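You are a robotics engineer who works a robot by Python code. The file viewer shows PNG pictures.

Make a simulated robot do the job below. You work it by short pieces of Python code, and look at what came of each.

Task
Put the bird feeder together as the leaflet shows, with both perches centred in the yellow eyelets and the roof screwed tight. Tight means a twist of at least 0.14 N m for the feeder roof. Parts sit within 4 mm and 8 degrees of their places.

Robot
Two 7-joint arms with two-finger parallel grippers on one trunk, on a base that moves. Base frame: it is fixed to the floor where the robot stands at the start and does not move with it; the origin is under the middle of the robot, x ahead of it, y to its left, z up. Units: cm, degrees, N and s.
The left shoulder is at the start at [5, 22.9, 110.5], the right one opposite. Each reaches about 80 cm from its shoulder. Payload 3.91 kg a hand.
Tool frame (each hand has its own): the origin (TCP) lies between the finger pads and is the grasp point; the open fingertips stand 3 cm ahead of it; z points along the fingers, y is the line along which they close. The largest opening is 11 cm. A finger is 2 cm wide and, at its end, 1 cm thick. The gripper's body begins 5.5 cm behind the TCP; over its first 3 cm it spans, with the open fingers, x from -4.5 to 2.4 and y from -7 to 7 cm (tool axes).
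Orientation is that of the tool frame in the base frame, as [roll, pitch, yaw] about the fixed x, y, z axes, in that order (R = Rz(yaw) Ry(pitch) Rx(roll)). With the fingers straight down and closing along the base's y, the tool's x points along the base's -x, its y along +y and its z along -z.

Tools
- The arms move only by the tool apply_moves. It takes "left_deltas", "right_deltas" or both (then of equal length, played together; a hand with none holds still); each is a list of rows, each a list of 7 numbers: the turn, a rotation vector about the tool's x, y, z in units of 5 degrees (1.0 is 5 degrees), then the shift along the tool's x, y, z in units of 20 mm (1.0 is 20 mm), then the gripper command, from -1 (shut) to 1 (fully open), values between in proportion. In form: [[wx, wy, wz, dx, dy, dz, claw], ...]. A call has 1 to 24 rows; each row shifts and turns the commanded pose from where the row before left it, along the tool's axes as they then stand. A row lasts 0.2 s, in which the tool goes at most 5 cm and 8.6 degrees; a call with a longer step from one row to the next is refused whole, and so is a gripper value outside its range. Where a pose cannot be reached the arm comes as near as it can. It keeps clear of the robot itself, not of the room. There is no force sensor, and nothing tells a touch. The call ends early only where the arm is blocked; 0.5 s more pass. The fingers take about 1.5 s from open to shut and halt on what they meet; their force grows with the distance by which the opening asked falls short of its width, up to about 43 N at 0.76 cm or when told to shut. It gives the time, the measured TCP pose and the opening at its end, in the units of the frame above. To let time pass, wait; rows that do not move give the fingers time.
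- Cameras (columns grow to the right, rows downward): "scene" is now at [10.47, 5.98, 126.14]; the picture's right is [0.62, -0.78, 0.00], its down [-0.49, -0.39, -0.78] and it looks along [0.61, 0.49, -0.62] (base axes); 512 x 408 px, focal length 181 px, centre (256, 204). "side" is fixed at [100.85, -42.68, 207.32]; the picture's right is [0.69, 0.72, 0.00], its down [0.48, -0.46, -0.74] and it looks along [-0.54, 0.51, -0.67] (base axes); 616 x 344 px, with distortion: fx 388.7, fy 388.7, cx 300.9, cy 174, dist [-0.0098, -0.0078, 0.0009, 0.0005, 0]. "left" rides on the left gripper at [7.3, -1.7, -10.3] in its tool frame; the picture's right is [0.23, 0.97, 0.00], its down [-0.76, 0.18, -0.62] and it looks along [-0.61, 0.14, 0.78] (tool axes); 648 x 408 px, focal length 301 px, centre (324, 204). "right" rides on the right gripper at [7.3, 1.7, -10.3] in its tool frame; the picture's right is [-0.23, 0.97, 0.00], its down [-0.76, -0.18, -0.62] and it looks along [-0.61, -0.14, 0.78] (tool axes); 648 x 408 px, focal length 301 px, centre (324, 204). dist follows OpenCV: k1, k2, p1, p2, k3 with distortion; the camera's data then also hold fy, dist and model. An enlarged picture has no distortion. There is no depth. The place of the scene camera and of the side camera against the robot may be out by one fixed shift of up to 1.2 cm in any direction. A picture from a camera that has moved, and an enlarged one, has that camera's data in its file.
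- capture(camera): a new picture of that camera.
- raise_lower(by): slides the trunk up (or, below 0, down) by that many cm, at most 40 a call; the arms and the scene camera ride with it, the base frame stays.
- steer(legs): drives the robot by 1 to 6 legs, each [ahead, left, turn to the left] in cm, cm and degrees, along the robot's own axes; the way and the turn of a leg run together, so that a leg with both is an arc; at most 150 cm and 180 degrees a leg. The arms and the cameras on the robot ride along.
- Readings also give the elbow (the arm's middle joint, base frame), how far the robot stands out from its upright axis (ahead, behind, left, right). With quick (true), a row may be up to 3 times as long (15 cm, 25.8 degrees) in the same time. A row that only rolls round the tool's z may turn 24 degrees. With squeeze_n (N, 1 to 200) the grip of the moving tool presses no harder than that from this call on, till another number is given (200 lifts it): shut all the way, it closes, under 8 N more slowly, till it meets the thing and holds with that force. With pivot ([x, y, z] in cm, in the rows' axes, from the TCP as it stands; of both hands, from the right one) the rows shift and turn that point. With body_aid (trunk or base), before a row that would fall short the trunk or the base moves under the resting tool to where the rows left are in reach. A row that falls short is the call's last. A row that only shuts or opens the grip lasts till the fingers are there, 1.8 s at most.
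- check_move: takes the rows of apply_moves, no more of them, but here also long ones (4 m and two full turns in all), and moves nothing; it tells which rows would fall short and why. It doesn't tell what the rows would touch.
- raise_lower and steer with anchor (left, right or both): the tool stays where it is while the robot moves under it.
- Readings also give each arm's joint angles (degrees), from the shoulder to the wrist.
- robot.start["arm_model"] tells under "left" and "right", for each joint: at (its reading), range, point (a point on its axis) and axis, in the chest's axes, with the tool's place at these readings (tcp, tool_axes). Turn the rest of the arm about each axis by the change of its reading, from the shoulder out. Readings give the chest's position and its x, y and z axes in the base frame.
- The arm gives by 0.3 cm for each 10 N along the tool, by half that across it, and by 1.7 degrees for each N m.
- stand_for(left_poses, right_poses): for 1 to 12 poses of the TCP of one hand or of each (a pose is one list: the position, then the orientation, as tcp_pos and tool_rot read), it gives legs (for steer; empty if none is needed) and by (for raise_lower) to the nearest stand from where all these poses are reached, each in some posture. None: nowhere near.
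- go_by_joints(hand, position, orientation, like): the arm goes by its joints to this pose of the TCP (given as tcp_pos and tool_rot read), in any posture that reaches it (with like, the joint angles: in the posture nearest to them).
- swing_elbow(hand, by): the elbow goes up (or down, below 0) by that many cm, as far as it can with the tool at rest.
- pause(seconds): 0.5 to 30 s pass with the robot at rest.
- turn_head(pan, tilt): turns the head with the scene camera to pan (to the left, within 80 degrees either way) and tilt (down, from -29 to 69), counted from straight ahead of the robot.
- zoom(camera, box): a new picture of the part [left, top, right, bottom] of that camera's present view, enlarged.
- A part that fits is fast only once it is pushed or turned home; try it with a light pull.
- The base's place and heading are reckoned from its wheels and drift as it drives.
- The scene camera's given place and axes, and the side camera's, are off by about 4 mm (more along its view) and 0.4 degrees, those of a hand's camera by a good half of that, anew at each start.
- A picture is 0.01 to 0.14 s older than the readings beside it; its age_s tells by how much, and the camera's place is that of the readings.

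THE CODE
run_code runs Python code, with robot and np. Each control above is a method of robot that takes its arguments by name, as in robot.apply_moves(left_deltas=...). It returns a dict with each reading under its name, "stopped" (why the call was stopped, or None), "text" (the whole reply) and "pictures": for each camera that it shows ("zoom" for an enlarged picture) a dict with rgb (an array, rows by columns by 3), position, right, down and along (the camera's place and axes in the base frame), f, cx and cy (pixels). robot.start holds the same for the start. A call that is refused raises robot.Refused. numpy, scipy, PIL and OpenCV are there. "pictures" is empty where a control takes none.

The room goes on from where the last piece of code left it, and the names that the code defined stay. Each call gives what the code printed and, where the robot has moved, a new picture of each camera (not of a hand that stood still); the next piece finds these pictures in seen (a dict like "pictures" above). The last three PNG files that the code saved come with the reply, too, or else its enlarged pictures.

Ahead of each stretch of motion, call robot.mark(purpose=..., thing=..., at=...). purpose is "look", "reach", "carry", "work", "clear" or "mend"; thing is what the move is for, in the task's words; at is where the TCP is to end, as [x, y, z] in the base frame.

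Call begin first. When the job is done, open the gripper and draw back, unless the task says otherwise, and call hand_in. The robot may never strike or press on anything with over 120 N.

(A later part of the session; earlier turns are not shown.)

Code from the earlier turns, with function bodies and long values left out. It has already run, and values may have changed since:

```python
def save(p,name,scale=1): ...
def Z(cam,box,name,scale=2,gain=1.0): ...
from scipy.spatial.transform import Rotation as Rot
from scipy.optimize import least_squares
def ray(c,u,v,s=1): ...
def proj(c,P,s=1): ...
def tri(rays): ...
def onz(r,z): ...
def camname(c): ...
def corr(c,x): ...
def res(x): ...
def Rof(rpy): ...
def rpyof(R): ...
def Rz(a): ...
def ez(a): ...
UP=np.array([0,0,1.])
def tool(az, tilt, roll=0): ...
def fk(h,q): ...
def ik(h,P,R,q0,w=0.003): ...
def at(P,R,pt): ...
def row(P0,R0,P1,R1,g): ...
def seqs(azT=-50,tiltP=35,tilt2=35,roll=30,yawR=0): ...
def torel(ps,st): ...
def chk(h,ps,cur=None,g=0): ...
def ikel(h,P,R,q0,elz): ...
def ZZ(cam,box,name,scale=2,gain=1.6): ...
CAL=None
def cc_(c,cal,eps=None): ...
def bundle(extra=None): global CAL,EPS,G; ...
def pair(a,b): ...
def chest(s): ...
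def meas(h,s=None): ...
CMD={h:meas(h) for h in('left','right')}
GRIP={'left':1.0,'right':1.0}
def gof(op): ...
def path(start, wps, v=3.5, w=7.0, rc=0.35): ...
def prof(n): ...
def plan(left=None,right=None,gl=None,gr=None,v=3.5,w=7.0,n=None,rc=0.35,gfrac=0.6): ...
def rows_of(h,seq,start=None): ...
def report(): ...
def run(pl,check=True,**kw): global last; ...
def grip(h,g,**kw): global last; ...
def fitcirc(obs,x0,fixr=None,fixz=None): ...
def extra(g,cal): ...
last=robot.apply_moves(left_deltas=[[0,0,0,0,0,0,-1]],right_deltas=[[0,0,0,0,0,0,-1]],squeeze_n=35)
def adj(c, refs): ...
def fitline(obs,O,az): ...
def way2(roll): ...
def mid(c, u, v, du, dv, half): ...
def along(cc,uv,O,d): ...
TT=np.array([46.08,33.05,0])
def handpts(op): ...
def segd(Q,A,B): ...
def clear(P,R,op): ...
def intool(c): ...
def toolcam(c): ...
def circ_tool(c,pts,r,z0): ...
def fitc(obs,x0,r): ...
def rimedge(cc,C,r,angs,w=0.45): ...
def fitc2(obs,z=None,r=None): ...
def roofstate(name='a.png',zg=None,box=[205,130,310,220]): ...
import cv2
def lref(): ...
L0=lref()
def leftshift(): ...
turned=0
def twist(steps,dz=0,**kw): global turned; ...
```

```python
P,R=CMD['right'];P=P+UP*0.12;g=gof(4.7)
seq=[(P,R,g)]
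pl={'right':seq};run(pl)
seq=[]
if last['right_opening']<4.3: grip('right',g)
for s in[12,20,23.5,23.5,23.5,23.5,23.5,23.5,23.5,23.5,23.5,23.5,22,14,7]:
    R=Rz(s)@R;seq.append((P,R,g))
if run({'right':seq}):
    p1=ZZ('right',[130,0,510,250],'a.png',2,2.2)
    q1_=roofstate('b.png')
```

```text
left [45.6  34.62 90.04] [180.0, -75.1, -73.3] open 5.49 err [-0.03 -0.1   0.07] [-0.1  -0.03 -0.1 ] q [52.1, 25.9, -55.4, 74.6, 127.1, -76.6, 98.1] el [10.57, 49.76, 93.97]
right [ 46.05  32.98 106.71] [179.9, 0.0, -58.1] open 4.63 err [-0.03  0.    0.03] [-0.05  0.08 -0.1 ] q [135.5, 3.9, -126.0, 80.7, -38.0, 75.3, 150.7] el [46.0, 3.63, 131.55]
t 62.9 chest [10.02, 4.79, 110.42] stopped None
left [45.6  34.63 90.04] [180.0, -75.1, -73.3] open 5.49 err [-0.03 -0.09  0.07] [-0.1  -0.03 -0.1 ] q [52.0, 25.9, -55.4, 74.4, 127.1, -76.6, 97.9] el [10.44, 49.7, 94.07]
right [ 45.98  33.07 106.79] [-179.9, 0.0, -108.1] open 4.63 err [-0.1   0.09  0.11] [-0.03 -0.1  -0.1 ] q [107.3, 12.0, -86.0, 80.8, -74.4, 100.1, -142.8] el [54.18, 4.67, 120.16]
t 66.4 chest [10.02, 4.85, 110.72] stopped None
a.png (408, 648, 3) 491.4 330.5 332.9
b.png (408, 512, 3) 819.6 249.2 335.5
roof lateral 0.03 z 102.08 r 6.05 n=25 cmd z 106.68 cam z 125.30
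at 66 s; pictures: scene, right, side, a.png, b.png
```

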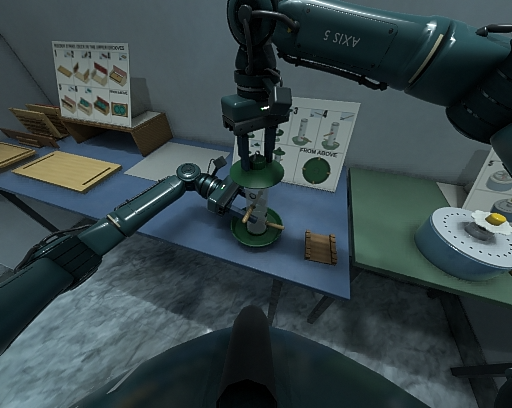

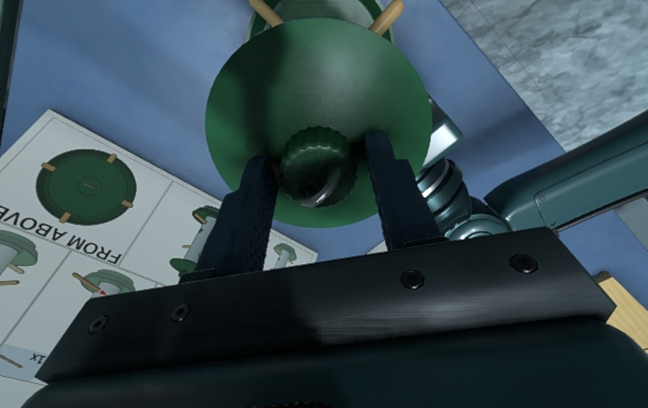

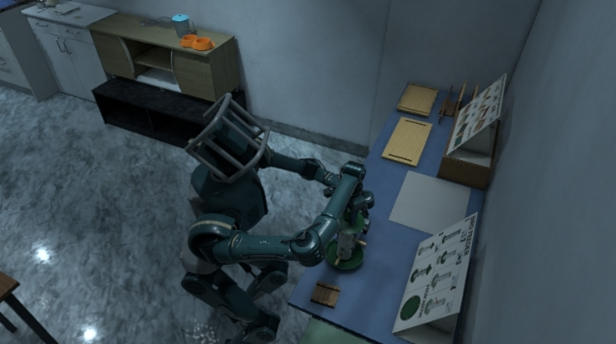

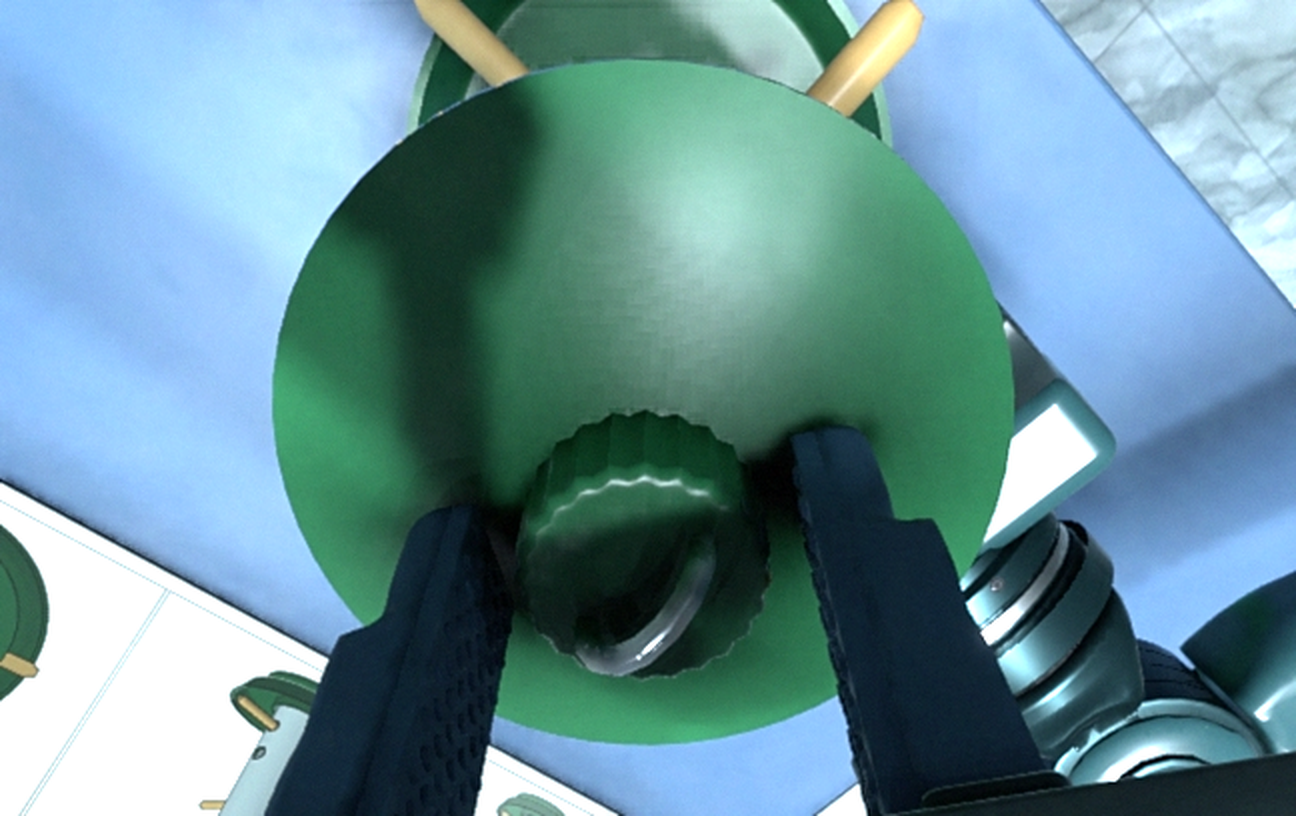

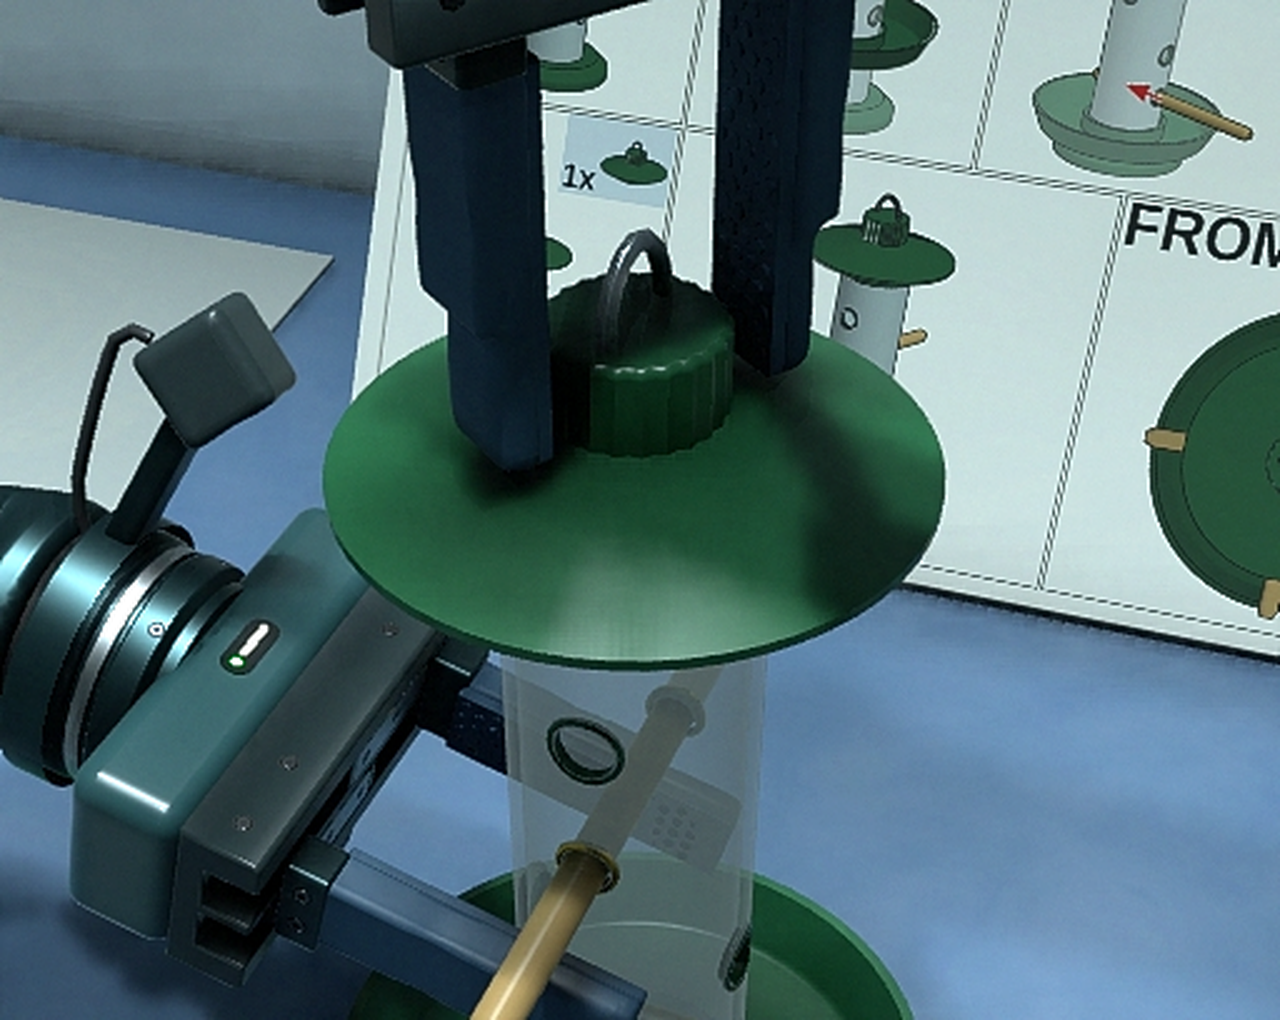

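```python
def roofz():
    c=dict(robot.zoom(camera='scene',box=[205,130,310,220])['pictures']['zoom']);c.update(cam='scene',s=2.5,st={k:v for k,v in last.items() if k!='pictures'});cs=cc_(c,CAL)
    e=rimedge(cs,[46.08,33.05,last['right_tcp_pos'][2]-4.71],5.98,list(range(-52,0,6))+list(range(84,130,6))+list(range(196,246,6)),w=0.6);n=ez(128.6)
    return least_squares(lambda x:[np.linalg.norm(onz(ray(cs,u,v,2.5),x[1])[:2]-(TT+n*x[0])[:2])-x[2] for u,v in e],[0,102,6],loss='soft_l1',f_scale=.03).x[1]
grip('right',-1,squeeze_n=12)
pA=ZZ('right',[250,100,390,220],'c.png',1.5,2.8)
z_=roofz();print('z',z_);leftshift()
for k in range(4):
    if not twist([8,15,18,18,12,6],dz=0.085): break
    z2_=roofz();print('z %.3f sank %.3f'%(z2_,z_-z2_));leftshift()
    if z_-z2_<0.06: break
    z_=z2_
pB=ZZ('right',[250,100,390,220],'a.png',1.5,2.8)
q1_=roofstate('b.png')
```

```text
left [45.59 34.62 90.05] [-179.6, -75.0, -73.6] open 5.49 err [-0.04 -0.1   0.08] [ 0.03 -0.1  -0.01] q [52.0, 25.9, -55.4, 74.5, 127.1, -76.6, 97.8] el [10.44, 49.7, 94.07]
right [ 45.98  33.09 106.84] [-179.8, 0.0, -108.1] open 3.47 err [-0.1   0.11  0.16] [-0.06 -0.19 -0.1 ] q [107.4, 12.0, -86.0, 80.7, -74.4, 100.1, -142.8] el [54.18, 4.67, 120.16]
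t 67.9 chest [10.03, 4.86, 110.71] stopped None
c.png (408, 648, 3) 1023.8 337.6 353.6
z 102.06520341049965
[('table edge', -0.33, 0.01), ('floor', 0.11, -0.46), ('door', 0.11, -0.57), ('perch', -0.08, 0.0)]
left [45.57 34.61 90.06] [-179.3, -75.1, -74.0] open 5.49 err [-0.06 -0.11  0.09] [-0.04 -0.2  -0.12] q [52.0, 25.9, -55.4, 74.5, 127.1, -76.6, 97.7] el [10.44, 49.7, 94.07]
right [ 45.94  33.08 106.77] [-180.0, 0.1, 174.5] open 3.47 err [-0.14  0.1   0.17] [-0.01 -0.1  -0.5 ] q [111.8, 12.1, -92.1, 80.9, -69.4, 95.8, -66.8] el [53.48, 3.94, 122.03]
t 69.4 chest [10.03, 4.85, 110.71] stopped None
turned 397
z 101.973 sank 0.092
[('table edge', -0.52, 0.64), ('floor', 0.24, -0.66), ('door', 0.09, -0.96), ('perch', -0.22, 0.21)]
left [45.6  34.63 90.04] [179.9, -75.1, -73.2] open 5.49 err [-0.03 -0.09  0.07] [-0.1 -0.  -0.1] q [52.1, 26.0, -55.4, 74.7, 127.1, -76.5, 98.2] el [10.19, 49.91, 93.69]
right [ 46.07  33.21 106.65] [180.0, -0.1, 97.8] open 3.47 err [-0.01  0.23  0.14] [ 0.1   0.01 -0.2 ] q [118.4, 11.4, -101.3, 80.8, -61.8, 89.6, 7.1] el [52.36, 3.71, 124.86]
t 71.3 chest [9.86, 4.85, 110.42] stopped None
turned 474
z 101.918 sank 0.055
[('table edge', -0.09, -0.59), ('floor', -0.22, 0.14), ('door', -0.04, 0.33), ('perch', 0.12, -0.18)]
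a.png (408, 648, 3) 1023.8 337.6 353.6
b.png (408, 512, 3) 819.6 249.2 335.5
roof lateral 0.03 z 101.92 r 6.05 n=24 cmd z 106.51 cam z 125.12
at 71 s; pictures: scene, right, side, c.png, a.png, b.png
```

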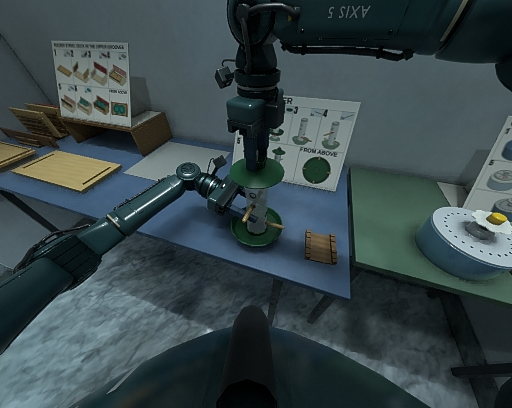

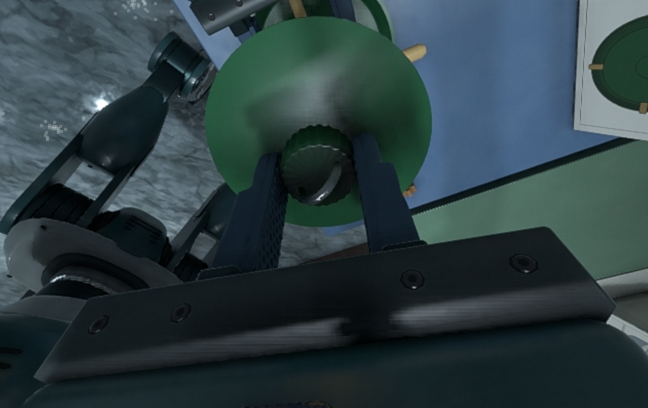

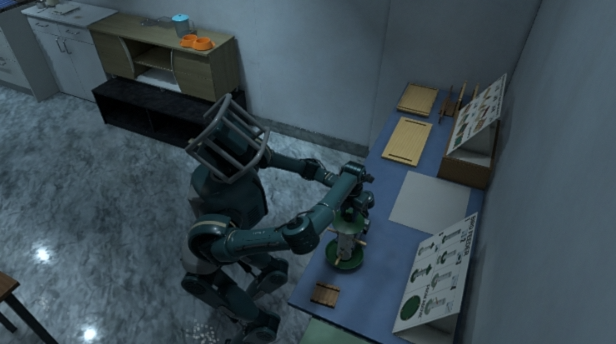

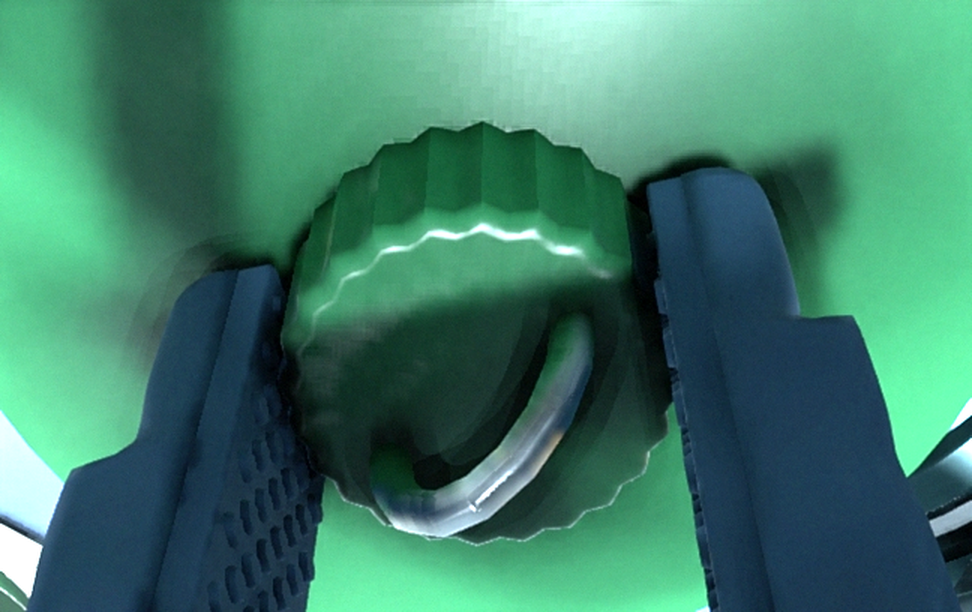

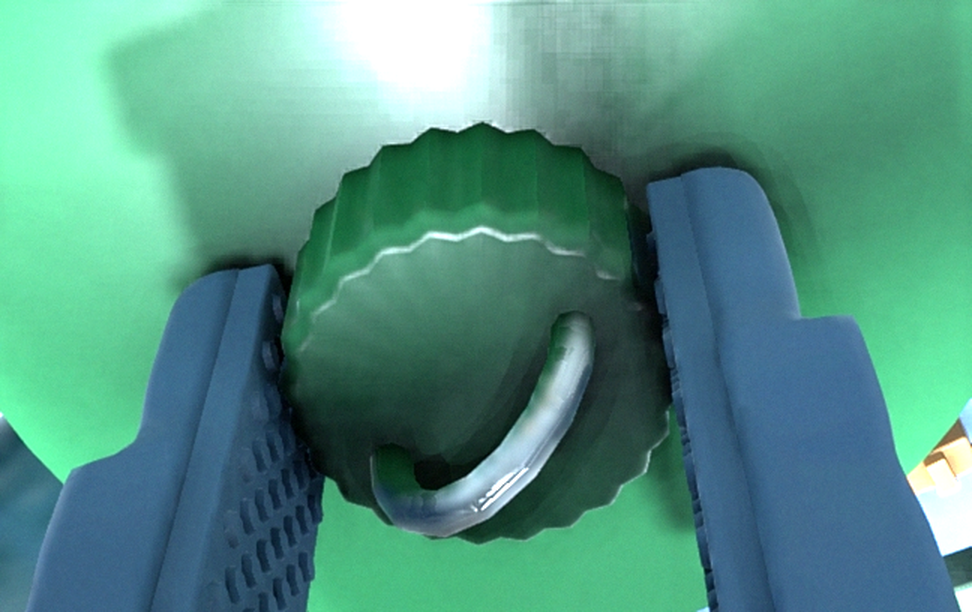

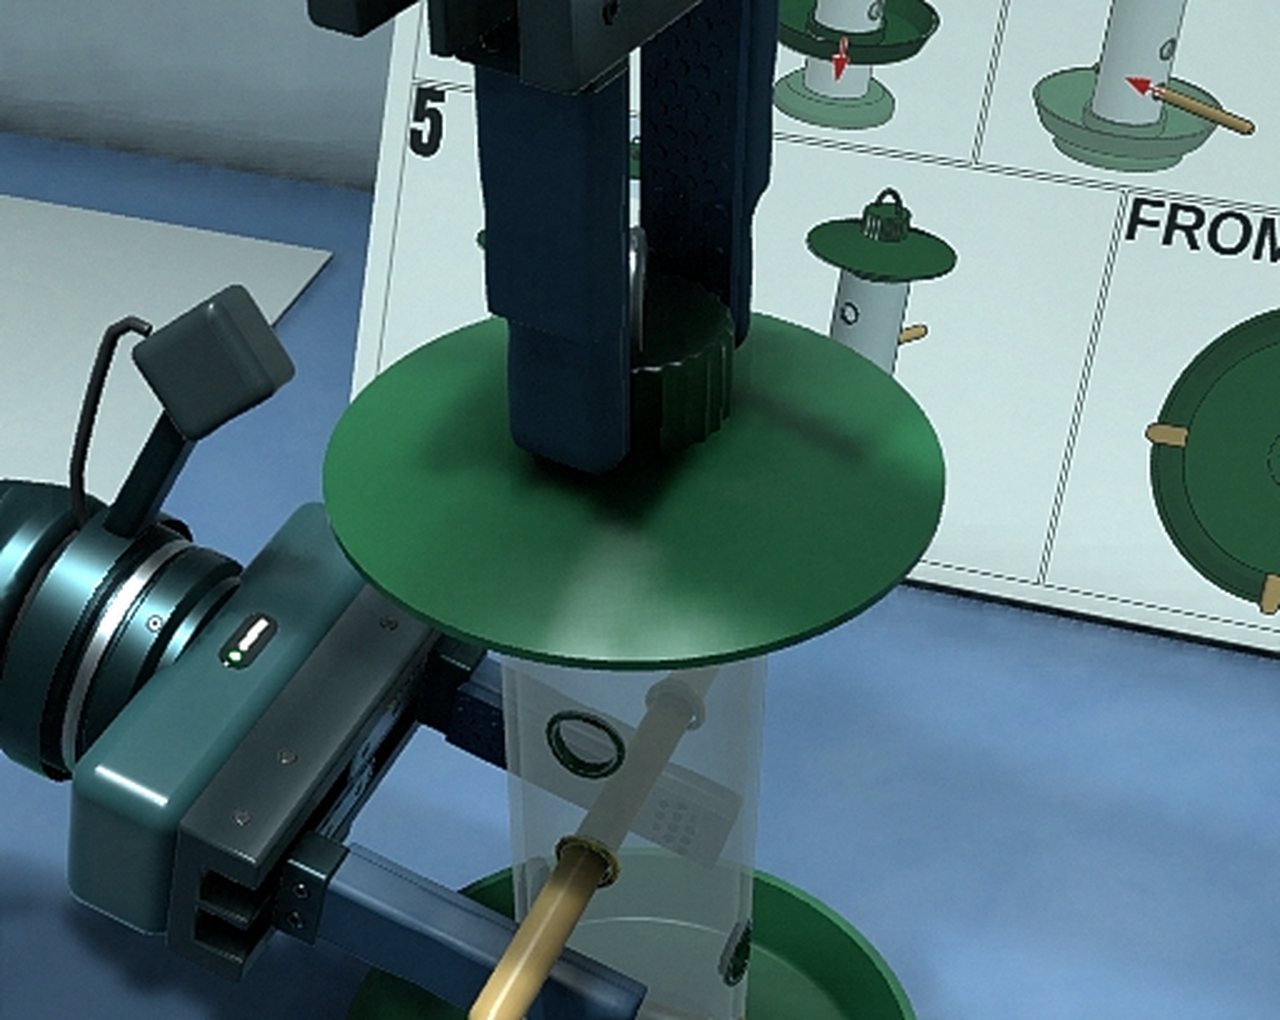

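```python
twist([8,15,18,18,12,6],dz=0.085);print('z',roofz());leftshift()
pB=ZZ('right',[250,100,390,220],'a.png',1.5,2.8)
```

```text
left [45.59 34.6  90.06] [-179.0, -74.9, -74.3] open 5.49 err [-0.04 -0.12  0.09] [ 0.17 -0.22 -0.13] q [52.2, 26.0, -55.4, 74.8, 127.1, -76.6, 98.1] el [10.35, 49.81, 93.52]
right [ 46.03  33.09 106.49] [-179.8, 0.1, 20.7] open 3.47 err [-0.05  0.11  0.06] [ 0.15  0.16 -0.3 ] q [125.9, 9.3, -111.9, 80.9, -52.4, 83.0, 80.0] el [50.07, 3.16, 128.04]
t 72.9 chest [10.03, 4.81, 110.53] stopped None
turned 551
z 101.79183205894876
[('table edge', -0.58, 0.81), ('floor', 0.3, -0.81), ('door', 0.07, -1.3), ('perch', -0.06, 0.17)]
a.png (408, 648, 3) 1023.8 337.6 353.6
at 73 s; pictures: scene, right, side, a.png
```

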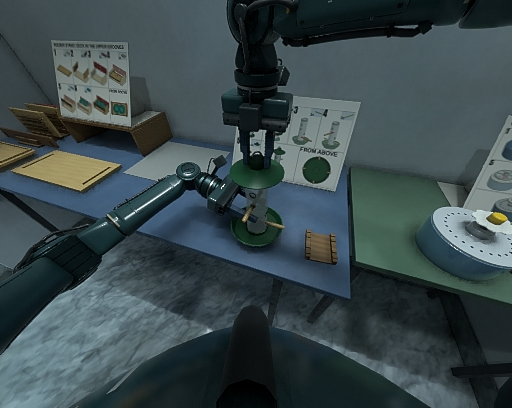

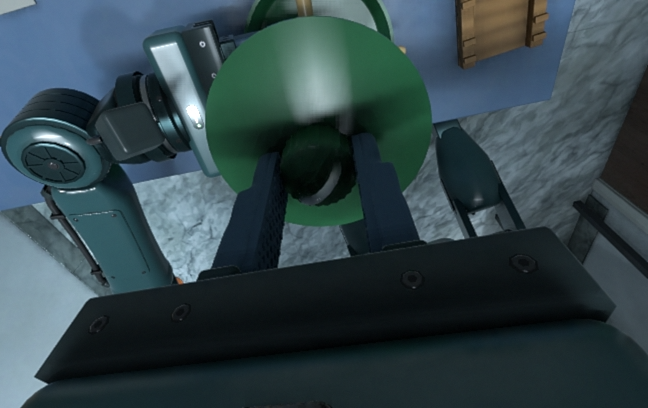

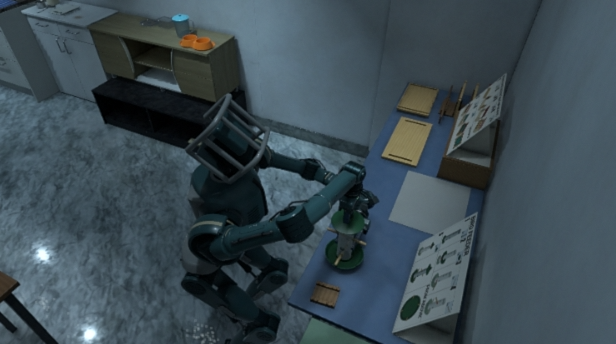

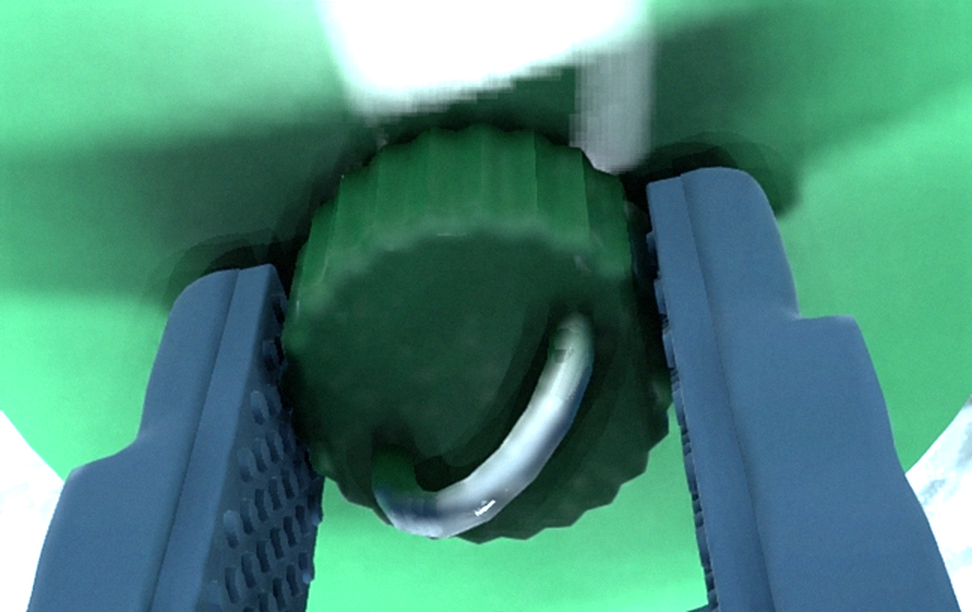

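```python
twist([8,15,18,18,14,7],dz=0.085);print('z',roofz());leftshift()
pB=ZZ('right',[250,100,390,220],'a.png',1.5,2.8)
```

```text
left [45.59 34.62 90.06] [-179.1, -75.2, -74.1] open 5.49 err [-0.04 -0.1   0.09] [-0.13 -0.28 -0.03] q [52.1, 26.0, -55.3, 74.7, 127.1, -76.5, 97.9] el [10.23, 49.8, 93.8]
right [ 46.09  33.18 106.48] [-180.0, 0.1, -59.3] open 3.47 err [0.01 0.2  0.14] [ 0.09  0.05 -0.3 ] q [135.0, 4.2, -125.7, 81.0, -38.7, 75.1, 152.4] el [46.48, 3.38, 131.48]
t 74.5 chest [9.97, 4.92, 110.6] stopped None
turned 631
z 101.72140413948604
[('table edge', 0.43, 1.16), ('floor', 0.75, -0.45), ('door', 0.68, -0.91), ('perch', -0.29, 0.26)]
a.png (408, 648, 3) 1023.8 337.6 353.6
at 74 s; pictures: scene, right, side, a.png
```

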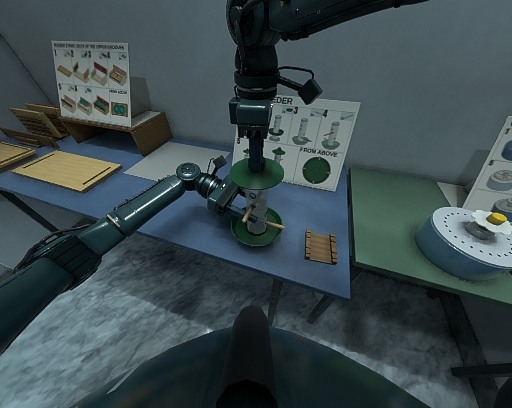

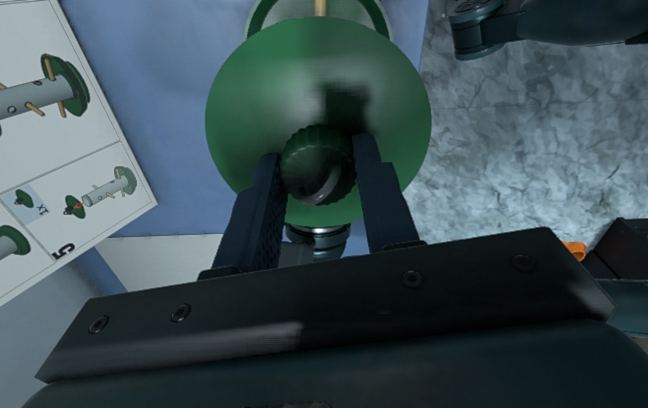

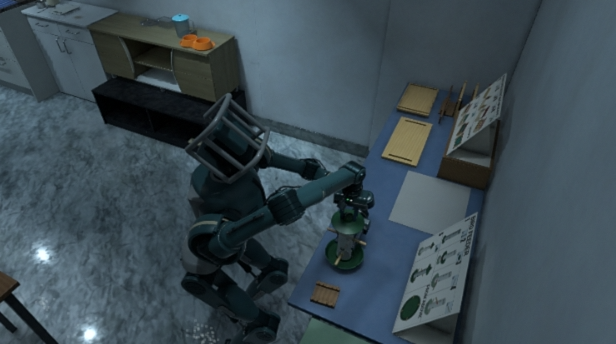

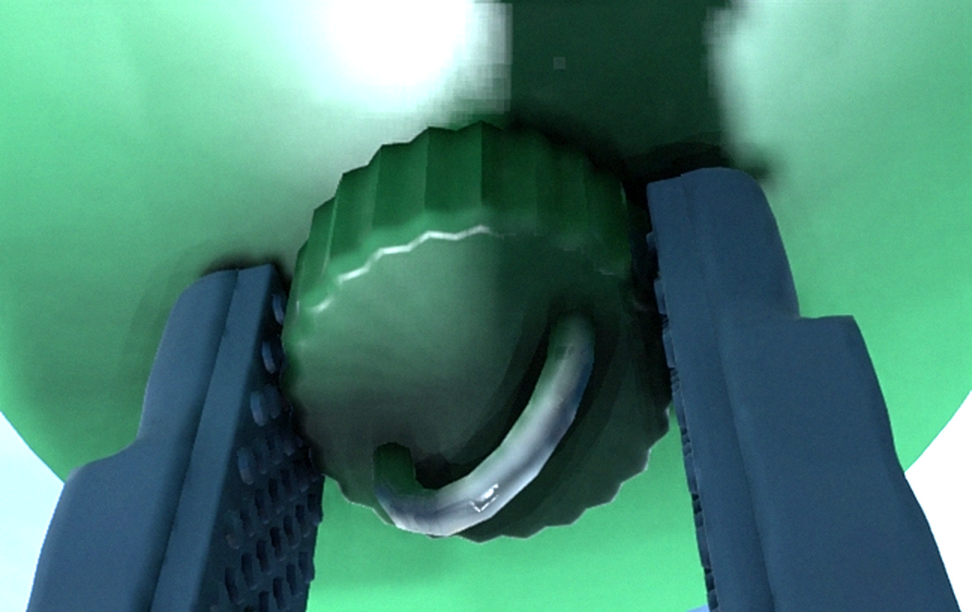

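```python
g=gof(4.7);grip('right',g)
P,R=CMD['right'];seq=[]
for s in[12,20,23.5,23.5,23.5,23.5,23,19,12]:
    R=Rz(s)@R;seq.append((P,R,g))
if run({'right':seq}):
    L0=lref()
    grip('right',-1,squeeze_n=12);leftshift()
    pA=ZZ('right',[250,100,390,220],'c.png',1.5,2.8)
    twist([6,10,10,8,6],dz=0.03);print('z',roofz());leftshift()
    pB=ZZ('right',[250,100,390,220],'a.png',1.5,2.8)
```

```text
left [45.62 34.64 90.04] [179.9, -75.1, -73.2] open 5.49 err [-0.01 -0.08  0.07] [-0.1 -0.  -0.1] q [52.1, 26.0, -55.4, 74.6, 127.1, -76.5, 98.1] el [10.23, 49.8, 93.8]
right [ 46.11  33.2  106.49] [180.0, 0.1, -59.0] open 4.64 err [0.03 0.22 0.15] [0.09 0.05 0.  ] q [134.9, 4.2, -125.6, 80.9, -38.8, 75.2, 152.2] el [46.48, 3.38, 131.48]
t 75.7 chest [9.96, 4.92, 110.6] stopped None
left [45.62 34.64 90.04] [179.9, -75.1, -73.2] open 5.49 err [-0.01 -0.08  0.07] [-0.1 -0.  -0.1] q [52.1, 25.9, -55.4, 74.6, 127.1, -76.5, 98.1] el [10.23, 49.8, 93.8]
right [ 46.09  33.18 106.51] [-180.0, 0.0, 121.0] open 4.64 err [0.01 0.2  0.17] [-0.  0.  0.] q [115.4, 11.8, -97.5, 80.9, -65.1, 92.1, -14.8] el [52.58, 3.69, 123.47]
t 77.9 chest [9.96, 4.92, 110.64] stopped None
left [45.6  34.61 90.06] [-179.5, -74.9, -73.9] open 5.49 err [-0.03 -0.11  0.09] [ 0.13 -0.1  -0.22] q [52.1, 25.9, -55.4, 74.6, 127.0, -76.5, 97.9] el [10.23, 49.8, 93.8]
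right [ 46.11  33.17 106.49] [-180.0, -0.1, 120.6] open 3.45 err [0.03 0.19 0.15] [ 0.09  0.05 -0.4 ] q [116.3, 11.8, -98.7, 81.1, -64.2, 91.2, -14.7] el [52.51, 3.85, 124.01]
t 79.3 chest [9.92, 4.88, 110.68] stopped None
[('table edge', -0.47, 0.85), ('floor', 0.38, -0.78), ('door', 0.16, -1.25), ('perch', -0.06, 0.25)]
c.png (408, 648, 3) 1023.8 337.6 353.6
left [45.61 34.61 90.05] [-179.9, -75.0, -73.6] open 5.49 err [-0.02 -0.11  0.08] [ 0.01 -0.02 -0.3 ] q [52.1, 25.9, -55.4, 74.6, 127.1, -76.5, 98.0] el [10.23, 49.8, 93.8]
right [ 46.1   33.21 106.48] [-179.8, 0.0, 80.6] open 3.45 err [0.02 0.23 0.17] [ 0.03  0.2  -0.4 ] q [119.1, 11.3, -102.8, 81.0, -60.7, 88.5, 23.9] el [51.9, 3.72, 125.21]
t 80.6 chest [9.93, 4.88, 110.67] stopped None
turned 671
z 101.70436416920971
[('table edge', -0.61, 0.46), ('floor', 0.1, -0.6), ('door', -0.08, -0.91), ('perch', -0.47, -0.08)]
a.png (408, 648, 3) 1023.8 337.6 353.6
at 81 s; pictures: scene, right, side, c.png, a.png
```

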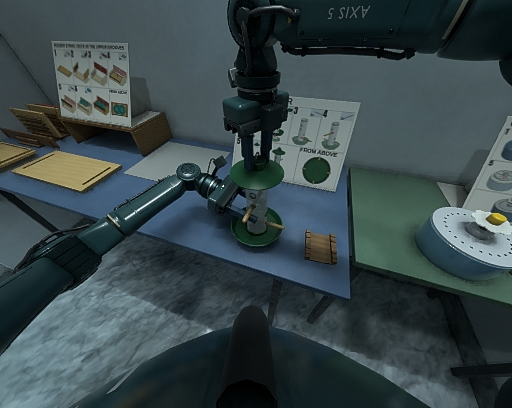

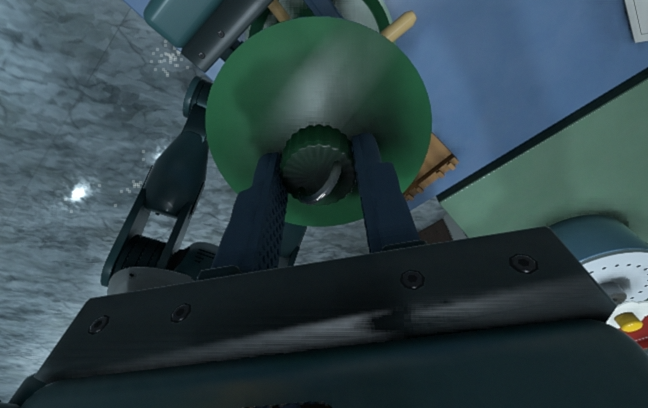

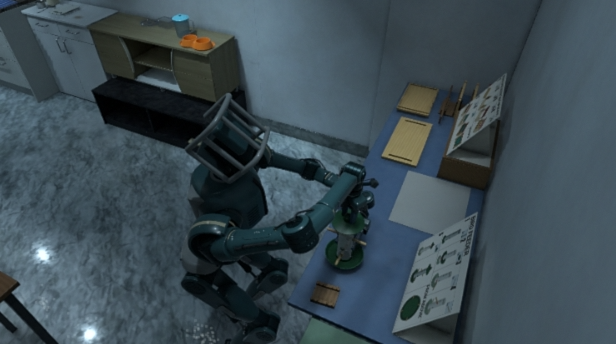

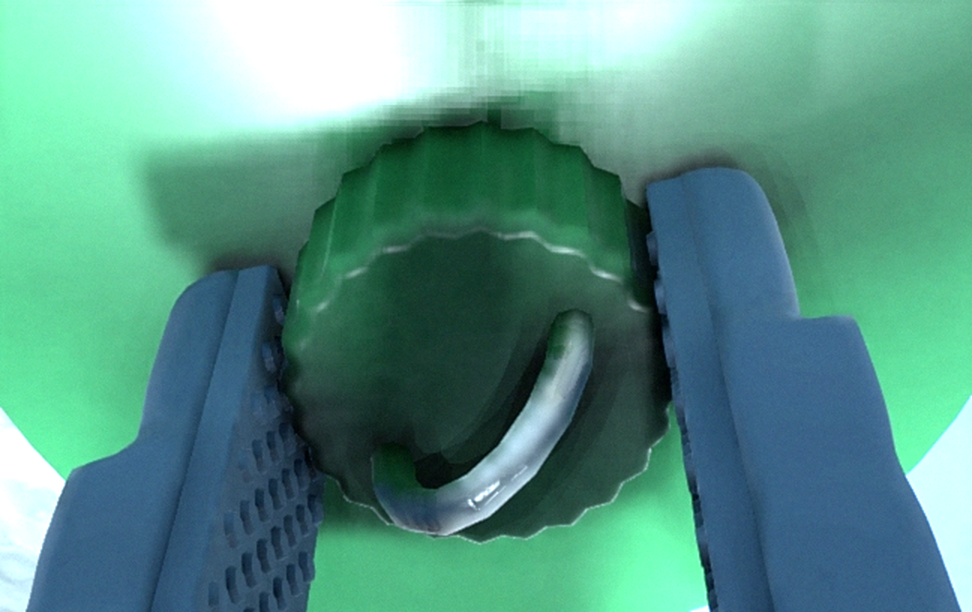

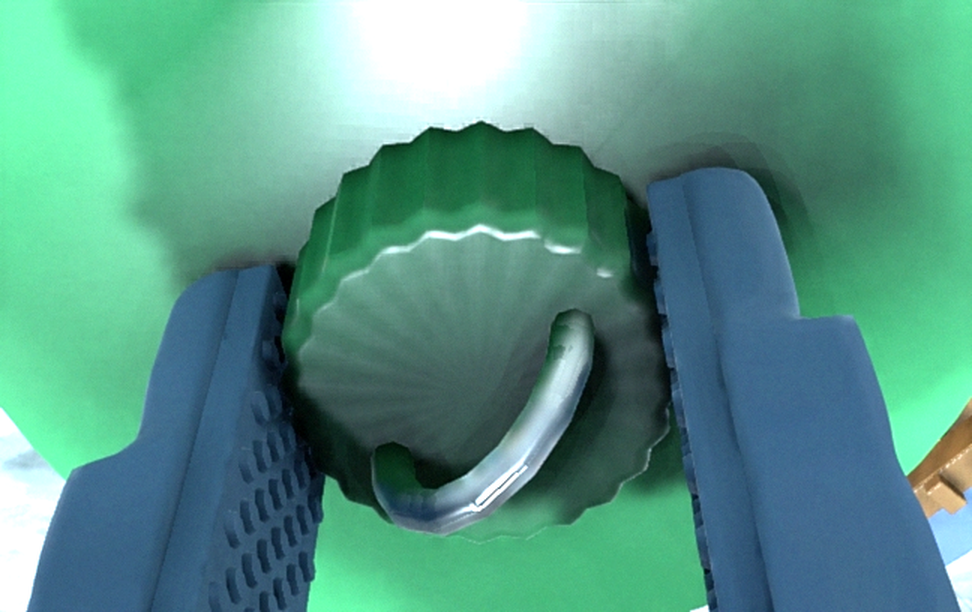

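```python
twist([7,12,13,13,10,5],dz=0.06);print('z',roofz());leftshift()
pB=ZZ('right',[250,100,390,220],'a.png',1.5,2.8)
```

```text
left [45.61 34.61 90.05] [-179.8, -75.0, -73.9] open 5.49 err [-0.02 -0.11  0.08] [ 0.01 -0.05 -0.51] q [52.2, 25.7, -55.4, 74.1, 127.2, -77.0, 97.7] el [10.76, 49.9, 94.08]
right [ 45.95  33.05 106.43] [-180.0, 0.1, 21.1] open 3.46 err [-0.13  0.07  0.18] [-0.04  0.09  0.1 ] q [125.1, 9.4, -111.4, 81.0, -53.1, 83.2, 80.0] el [50.06, 3.51, 127.66]
t 82.1 chest [9.92, 4.86, 110.67] stopped None
turned 731
z 101.63401470980823
[('table edge', -3.7, 1.03), ('floor', -1.66, -1.55), ('door', -3.22, -1.46), ('perch', -0.06, 0.44)]
a.png (408, 648, 3) 1023.8 337.6 353.6
at 82 s; pictures: scene, right, side, a.png
```

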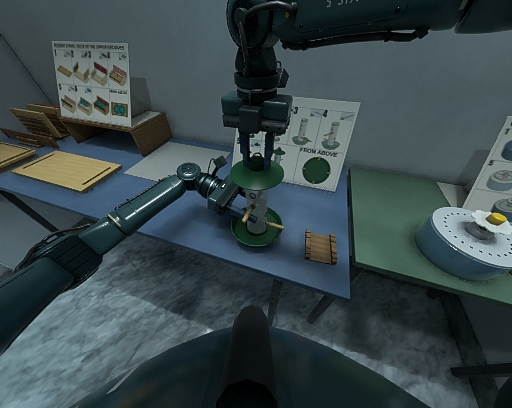

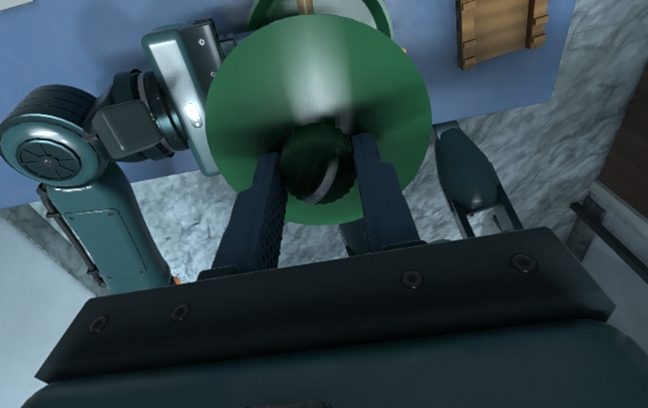

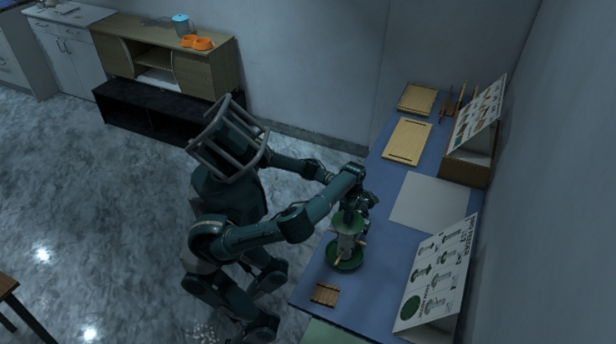

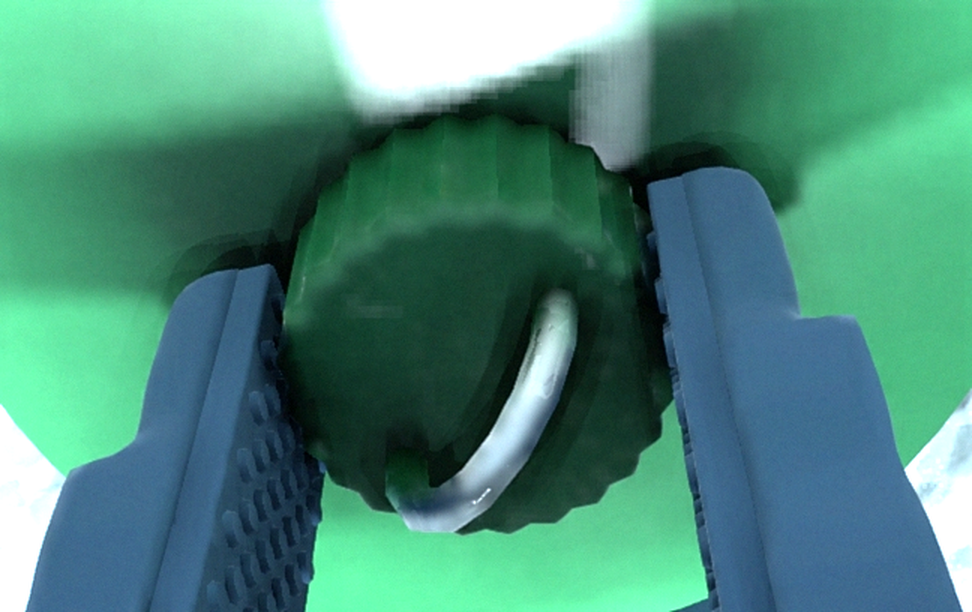

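```python
def leftmotion():
    c=dict(lref());c.update(cam='left',s=1,st={k:v for k,v in last.items() if k!='pictures'});cc=cc_(c,CAL)
    g=lambda c:cv2.cvtColor(np.asarray(c['rgb']).astype(np.uint8),cv2.COLOR_RGB2GRAY)
    A,B=g(L0),g(c);P0=[];P1=[];D=[]
    for poly,z in(([(475,165),(560,185),(640,265),(640,285),(560,280),(470,235)],0),([(585,45),(640,20),(640,95),(560,110),(520,115)],None),([(2,2),(60,2),(60,70),(2,70)],80),([(215,72),(268,95),(262,120),(215,110)],80)):
        m=np.zeros_like(A);cv2.fillPoly(m,[np.array(poly)],255)
        p=cv2.goodFeaturesToTrack(A,25,0.03,6,mask=m)
        if p is None: continue
        q,st_,_=cv2.calcOpticalFlowPyrLK(A,B,p,None,winSize=(21,21),maxLevel=2)
        for a0,b0,s in zip(p[:,0],q[:,0],st_[:,0]):
            if s:
                o,d=ray(cc,*a0);D.append(onz((o,d),z) if z is not None else o+d*130);P0.append(a0);P1.append(b0)
    D=np.array(D);P1=np.array(P1);piv=TT+UP*89.5
    def f(x):
        M=Rot.from_rotvec(np.radians(x[:3])).as_matrix();d=dict(cc);d['position']=piv+M@(cc['position']-piv)+x[3:]
        for k in('right','down','along'): d[k]=M@cc[k]
        return np.r_[(proj(d,D)-P1).ravel(),x[3:]/0.15]
    s=least_squares(f,np.zeros(6),loss='soft_l1',f_scale=0.3);print('left hand turn',s.x[:3],'shift',s.x[3:],'n',len(D),'med res',np.median(np.abs(s.fun)),'-> N m %.2f'%(-s.x[2]/1.7))
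leftmotion()
def loopang(f1,f2):
    a_,b_=[onz(ray(toolcam(pB),*f,1.5),1.62) for f in(f1,f2)];return np.degrees(np.arctan2(*(b_-a_)[1::-1]))
print('slip',loopang((394,458),(571,325))-loopang((406,465),(556,303)))
```

```text
left hand turn [ 0.07  0.02 -0.47] shift [ 0.09 -0.11  0.02] n 57 med res 0.3912536327528642 -> N m 0.28
slip 10.146828320088723
at 82 s; pictures: 246_zoom.png
```

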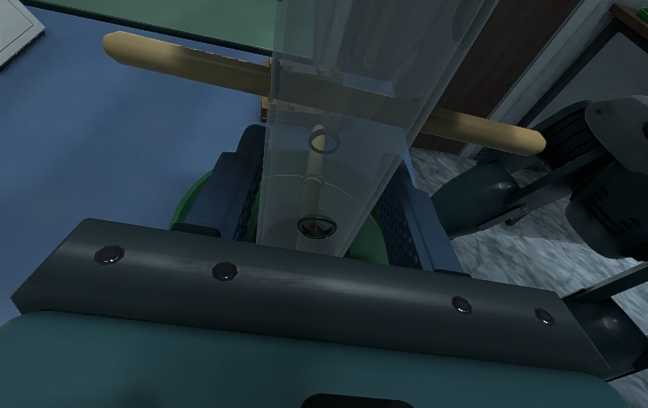

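```python
Pr,Rr_=CMD['right'];Pl,Rl=CMD['left']
Er=np.array([47.5,21,113.0]);El=Pl+11*ez(110)+UP*4
robot.mark(purpose='clear',thing='feeder roof',at=list(map(float,Er)))
grip('right',gof(5.5))
robot.mark(purpose='clear',thing='bird feeder',at=list(map(float,El)))
grip('left',gof(7.6))
pl=plan(left=[(Pl+4*ez(106.8)+UP*0.4,Rl),(El,Rl)],right=[(Pr+UP*6.5,Rr_),(Er,Rr_)],v=2.4,rc=0.4)
if run(pl):
    s1=ZZ('scene',[200,145,320,255],'a.png',2.5,1.8)
    s2=ZZ('side',[305,200,395,280],'b.png',2,1.8)
    s3=ZZ('left',[150,0,520,250],'c.png',2,1.8)
```

```text
left [45.62 34.62 90.04] [180.0, -75.1, -73.2] open 5.49 err [-0.01 -0.1   0.07] [-0.1  -0.03 -0.  ] q [52.1, 25.9, -55.4, 74.5, 127.1, -76.5, 98.0] el [10.32, 49.75, 93.85]
right [ 45.92  33.06 106.42] [-180.0, 0.1, 21.1] open 5.45 err [-0.16  0.08  0.17] [-0.04  0.09  0.1 ] q [125.1, 9.3, -111.3, 81.0, -53.1, 83.2, 80.0] el [50.17, 3.39, 127.85]
t 82.6 chest [9.91, 4.87, 110.67] stopped None
left [45.62 34.62 90.04] [180.0, -75.1, -73.2] open 7.58 err [-0.01 -0.1   0.07] [-0.1  -0.03 -0.  ] q [52.1, 25.9, -55.4, 74.5, 127.1, -76.5, 98.0] el [10.32, 49.75, 93.85]
right [ 45.94  33.05 106.43] [-180.0, 0.1, 21.1] open 5.45 err [-0.14  0.07  0.18] [-0.04  0.09  0.1 ] q [125.1, 9.4, -111.4, 81.0, -53.1, 83.2, 80.0] el [50.56, 3.65, 127.98]
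t 83.4 chest [9.91, 4.87, 110.67] stopped None
left [41.97 45.   93.96] [180.0, -75.1, -73.2] open 7.58 err [ 0.1  -0.06 -0.01] [-0.1  -0.03 -0.  ] q [57.1, 32.6, -50.0, 65.9, 131.9, -91.4, 95.6] el [8.21, 52.64, 96.7]
right [ 47.5   21.18 112.95] [-180.0, 0.1, 21.1] open 5.45 err [ 0.    0.18 -0.05] [-0.04  0.09  0.1 ] q [137.1, 29.5, -109.3, 99.4, -49.5, 90.5, 80.3] el [51.91, -8.75, 130.49]
t 85.8 chest [10.02, 4.74, 110.59] stopped None
a.png (408, 512, 3) 670.6 241.2 218.8
b.png (346, 616, 3) 1683.7 95.2 -112.7
c.png (408, 648, 3) 491.4 306.0 332.9
at 86 s; pictures: scene, right, left, side, a.png, b.png, c.png
```

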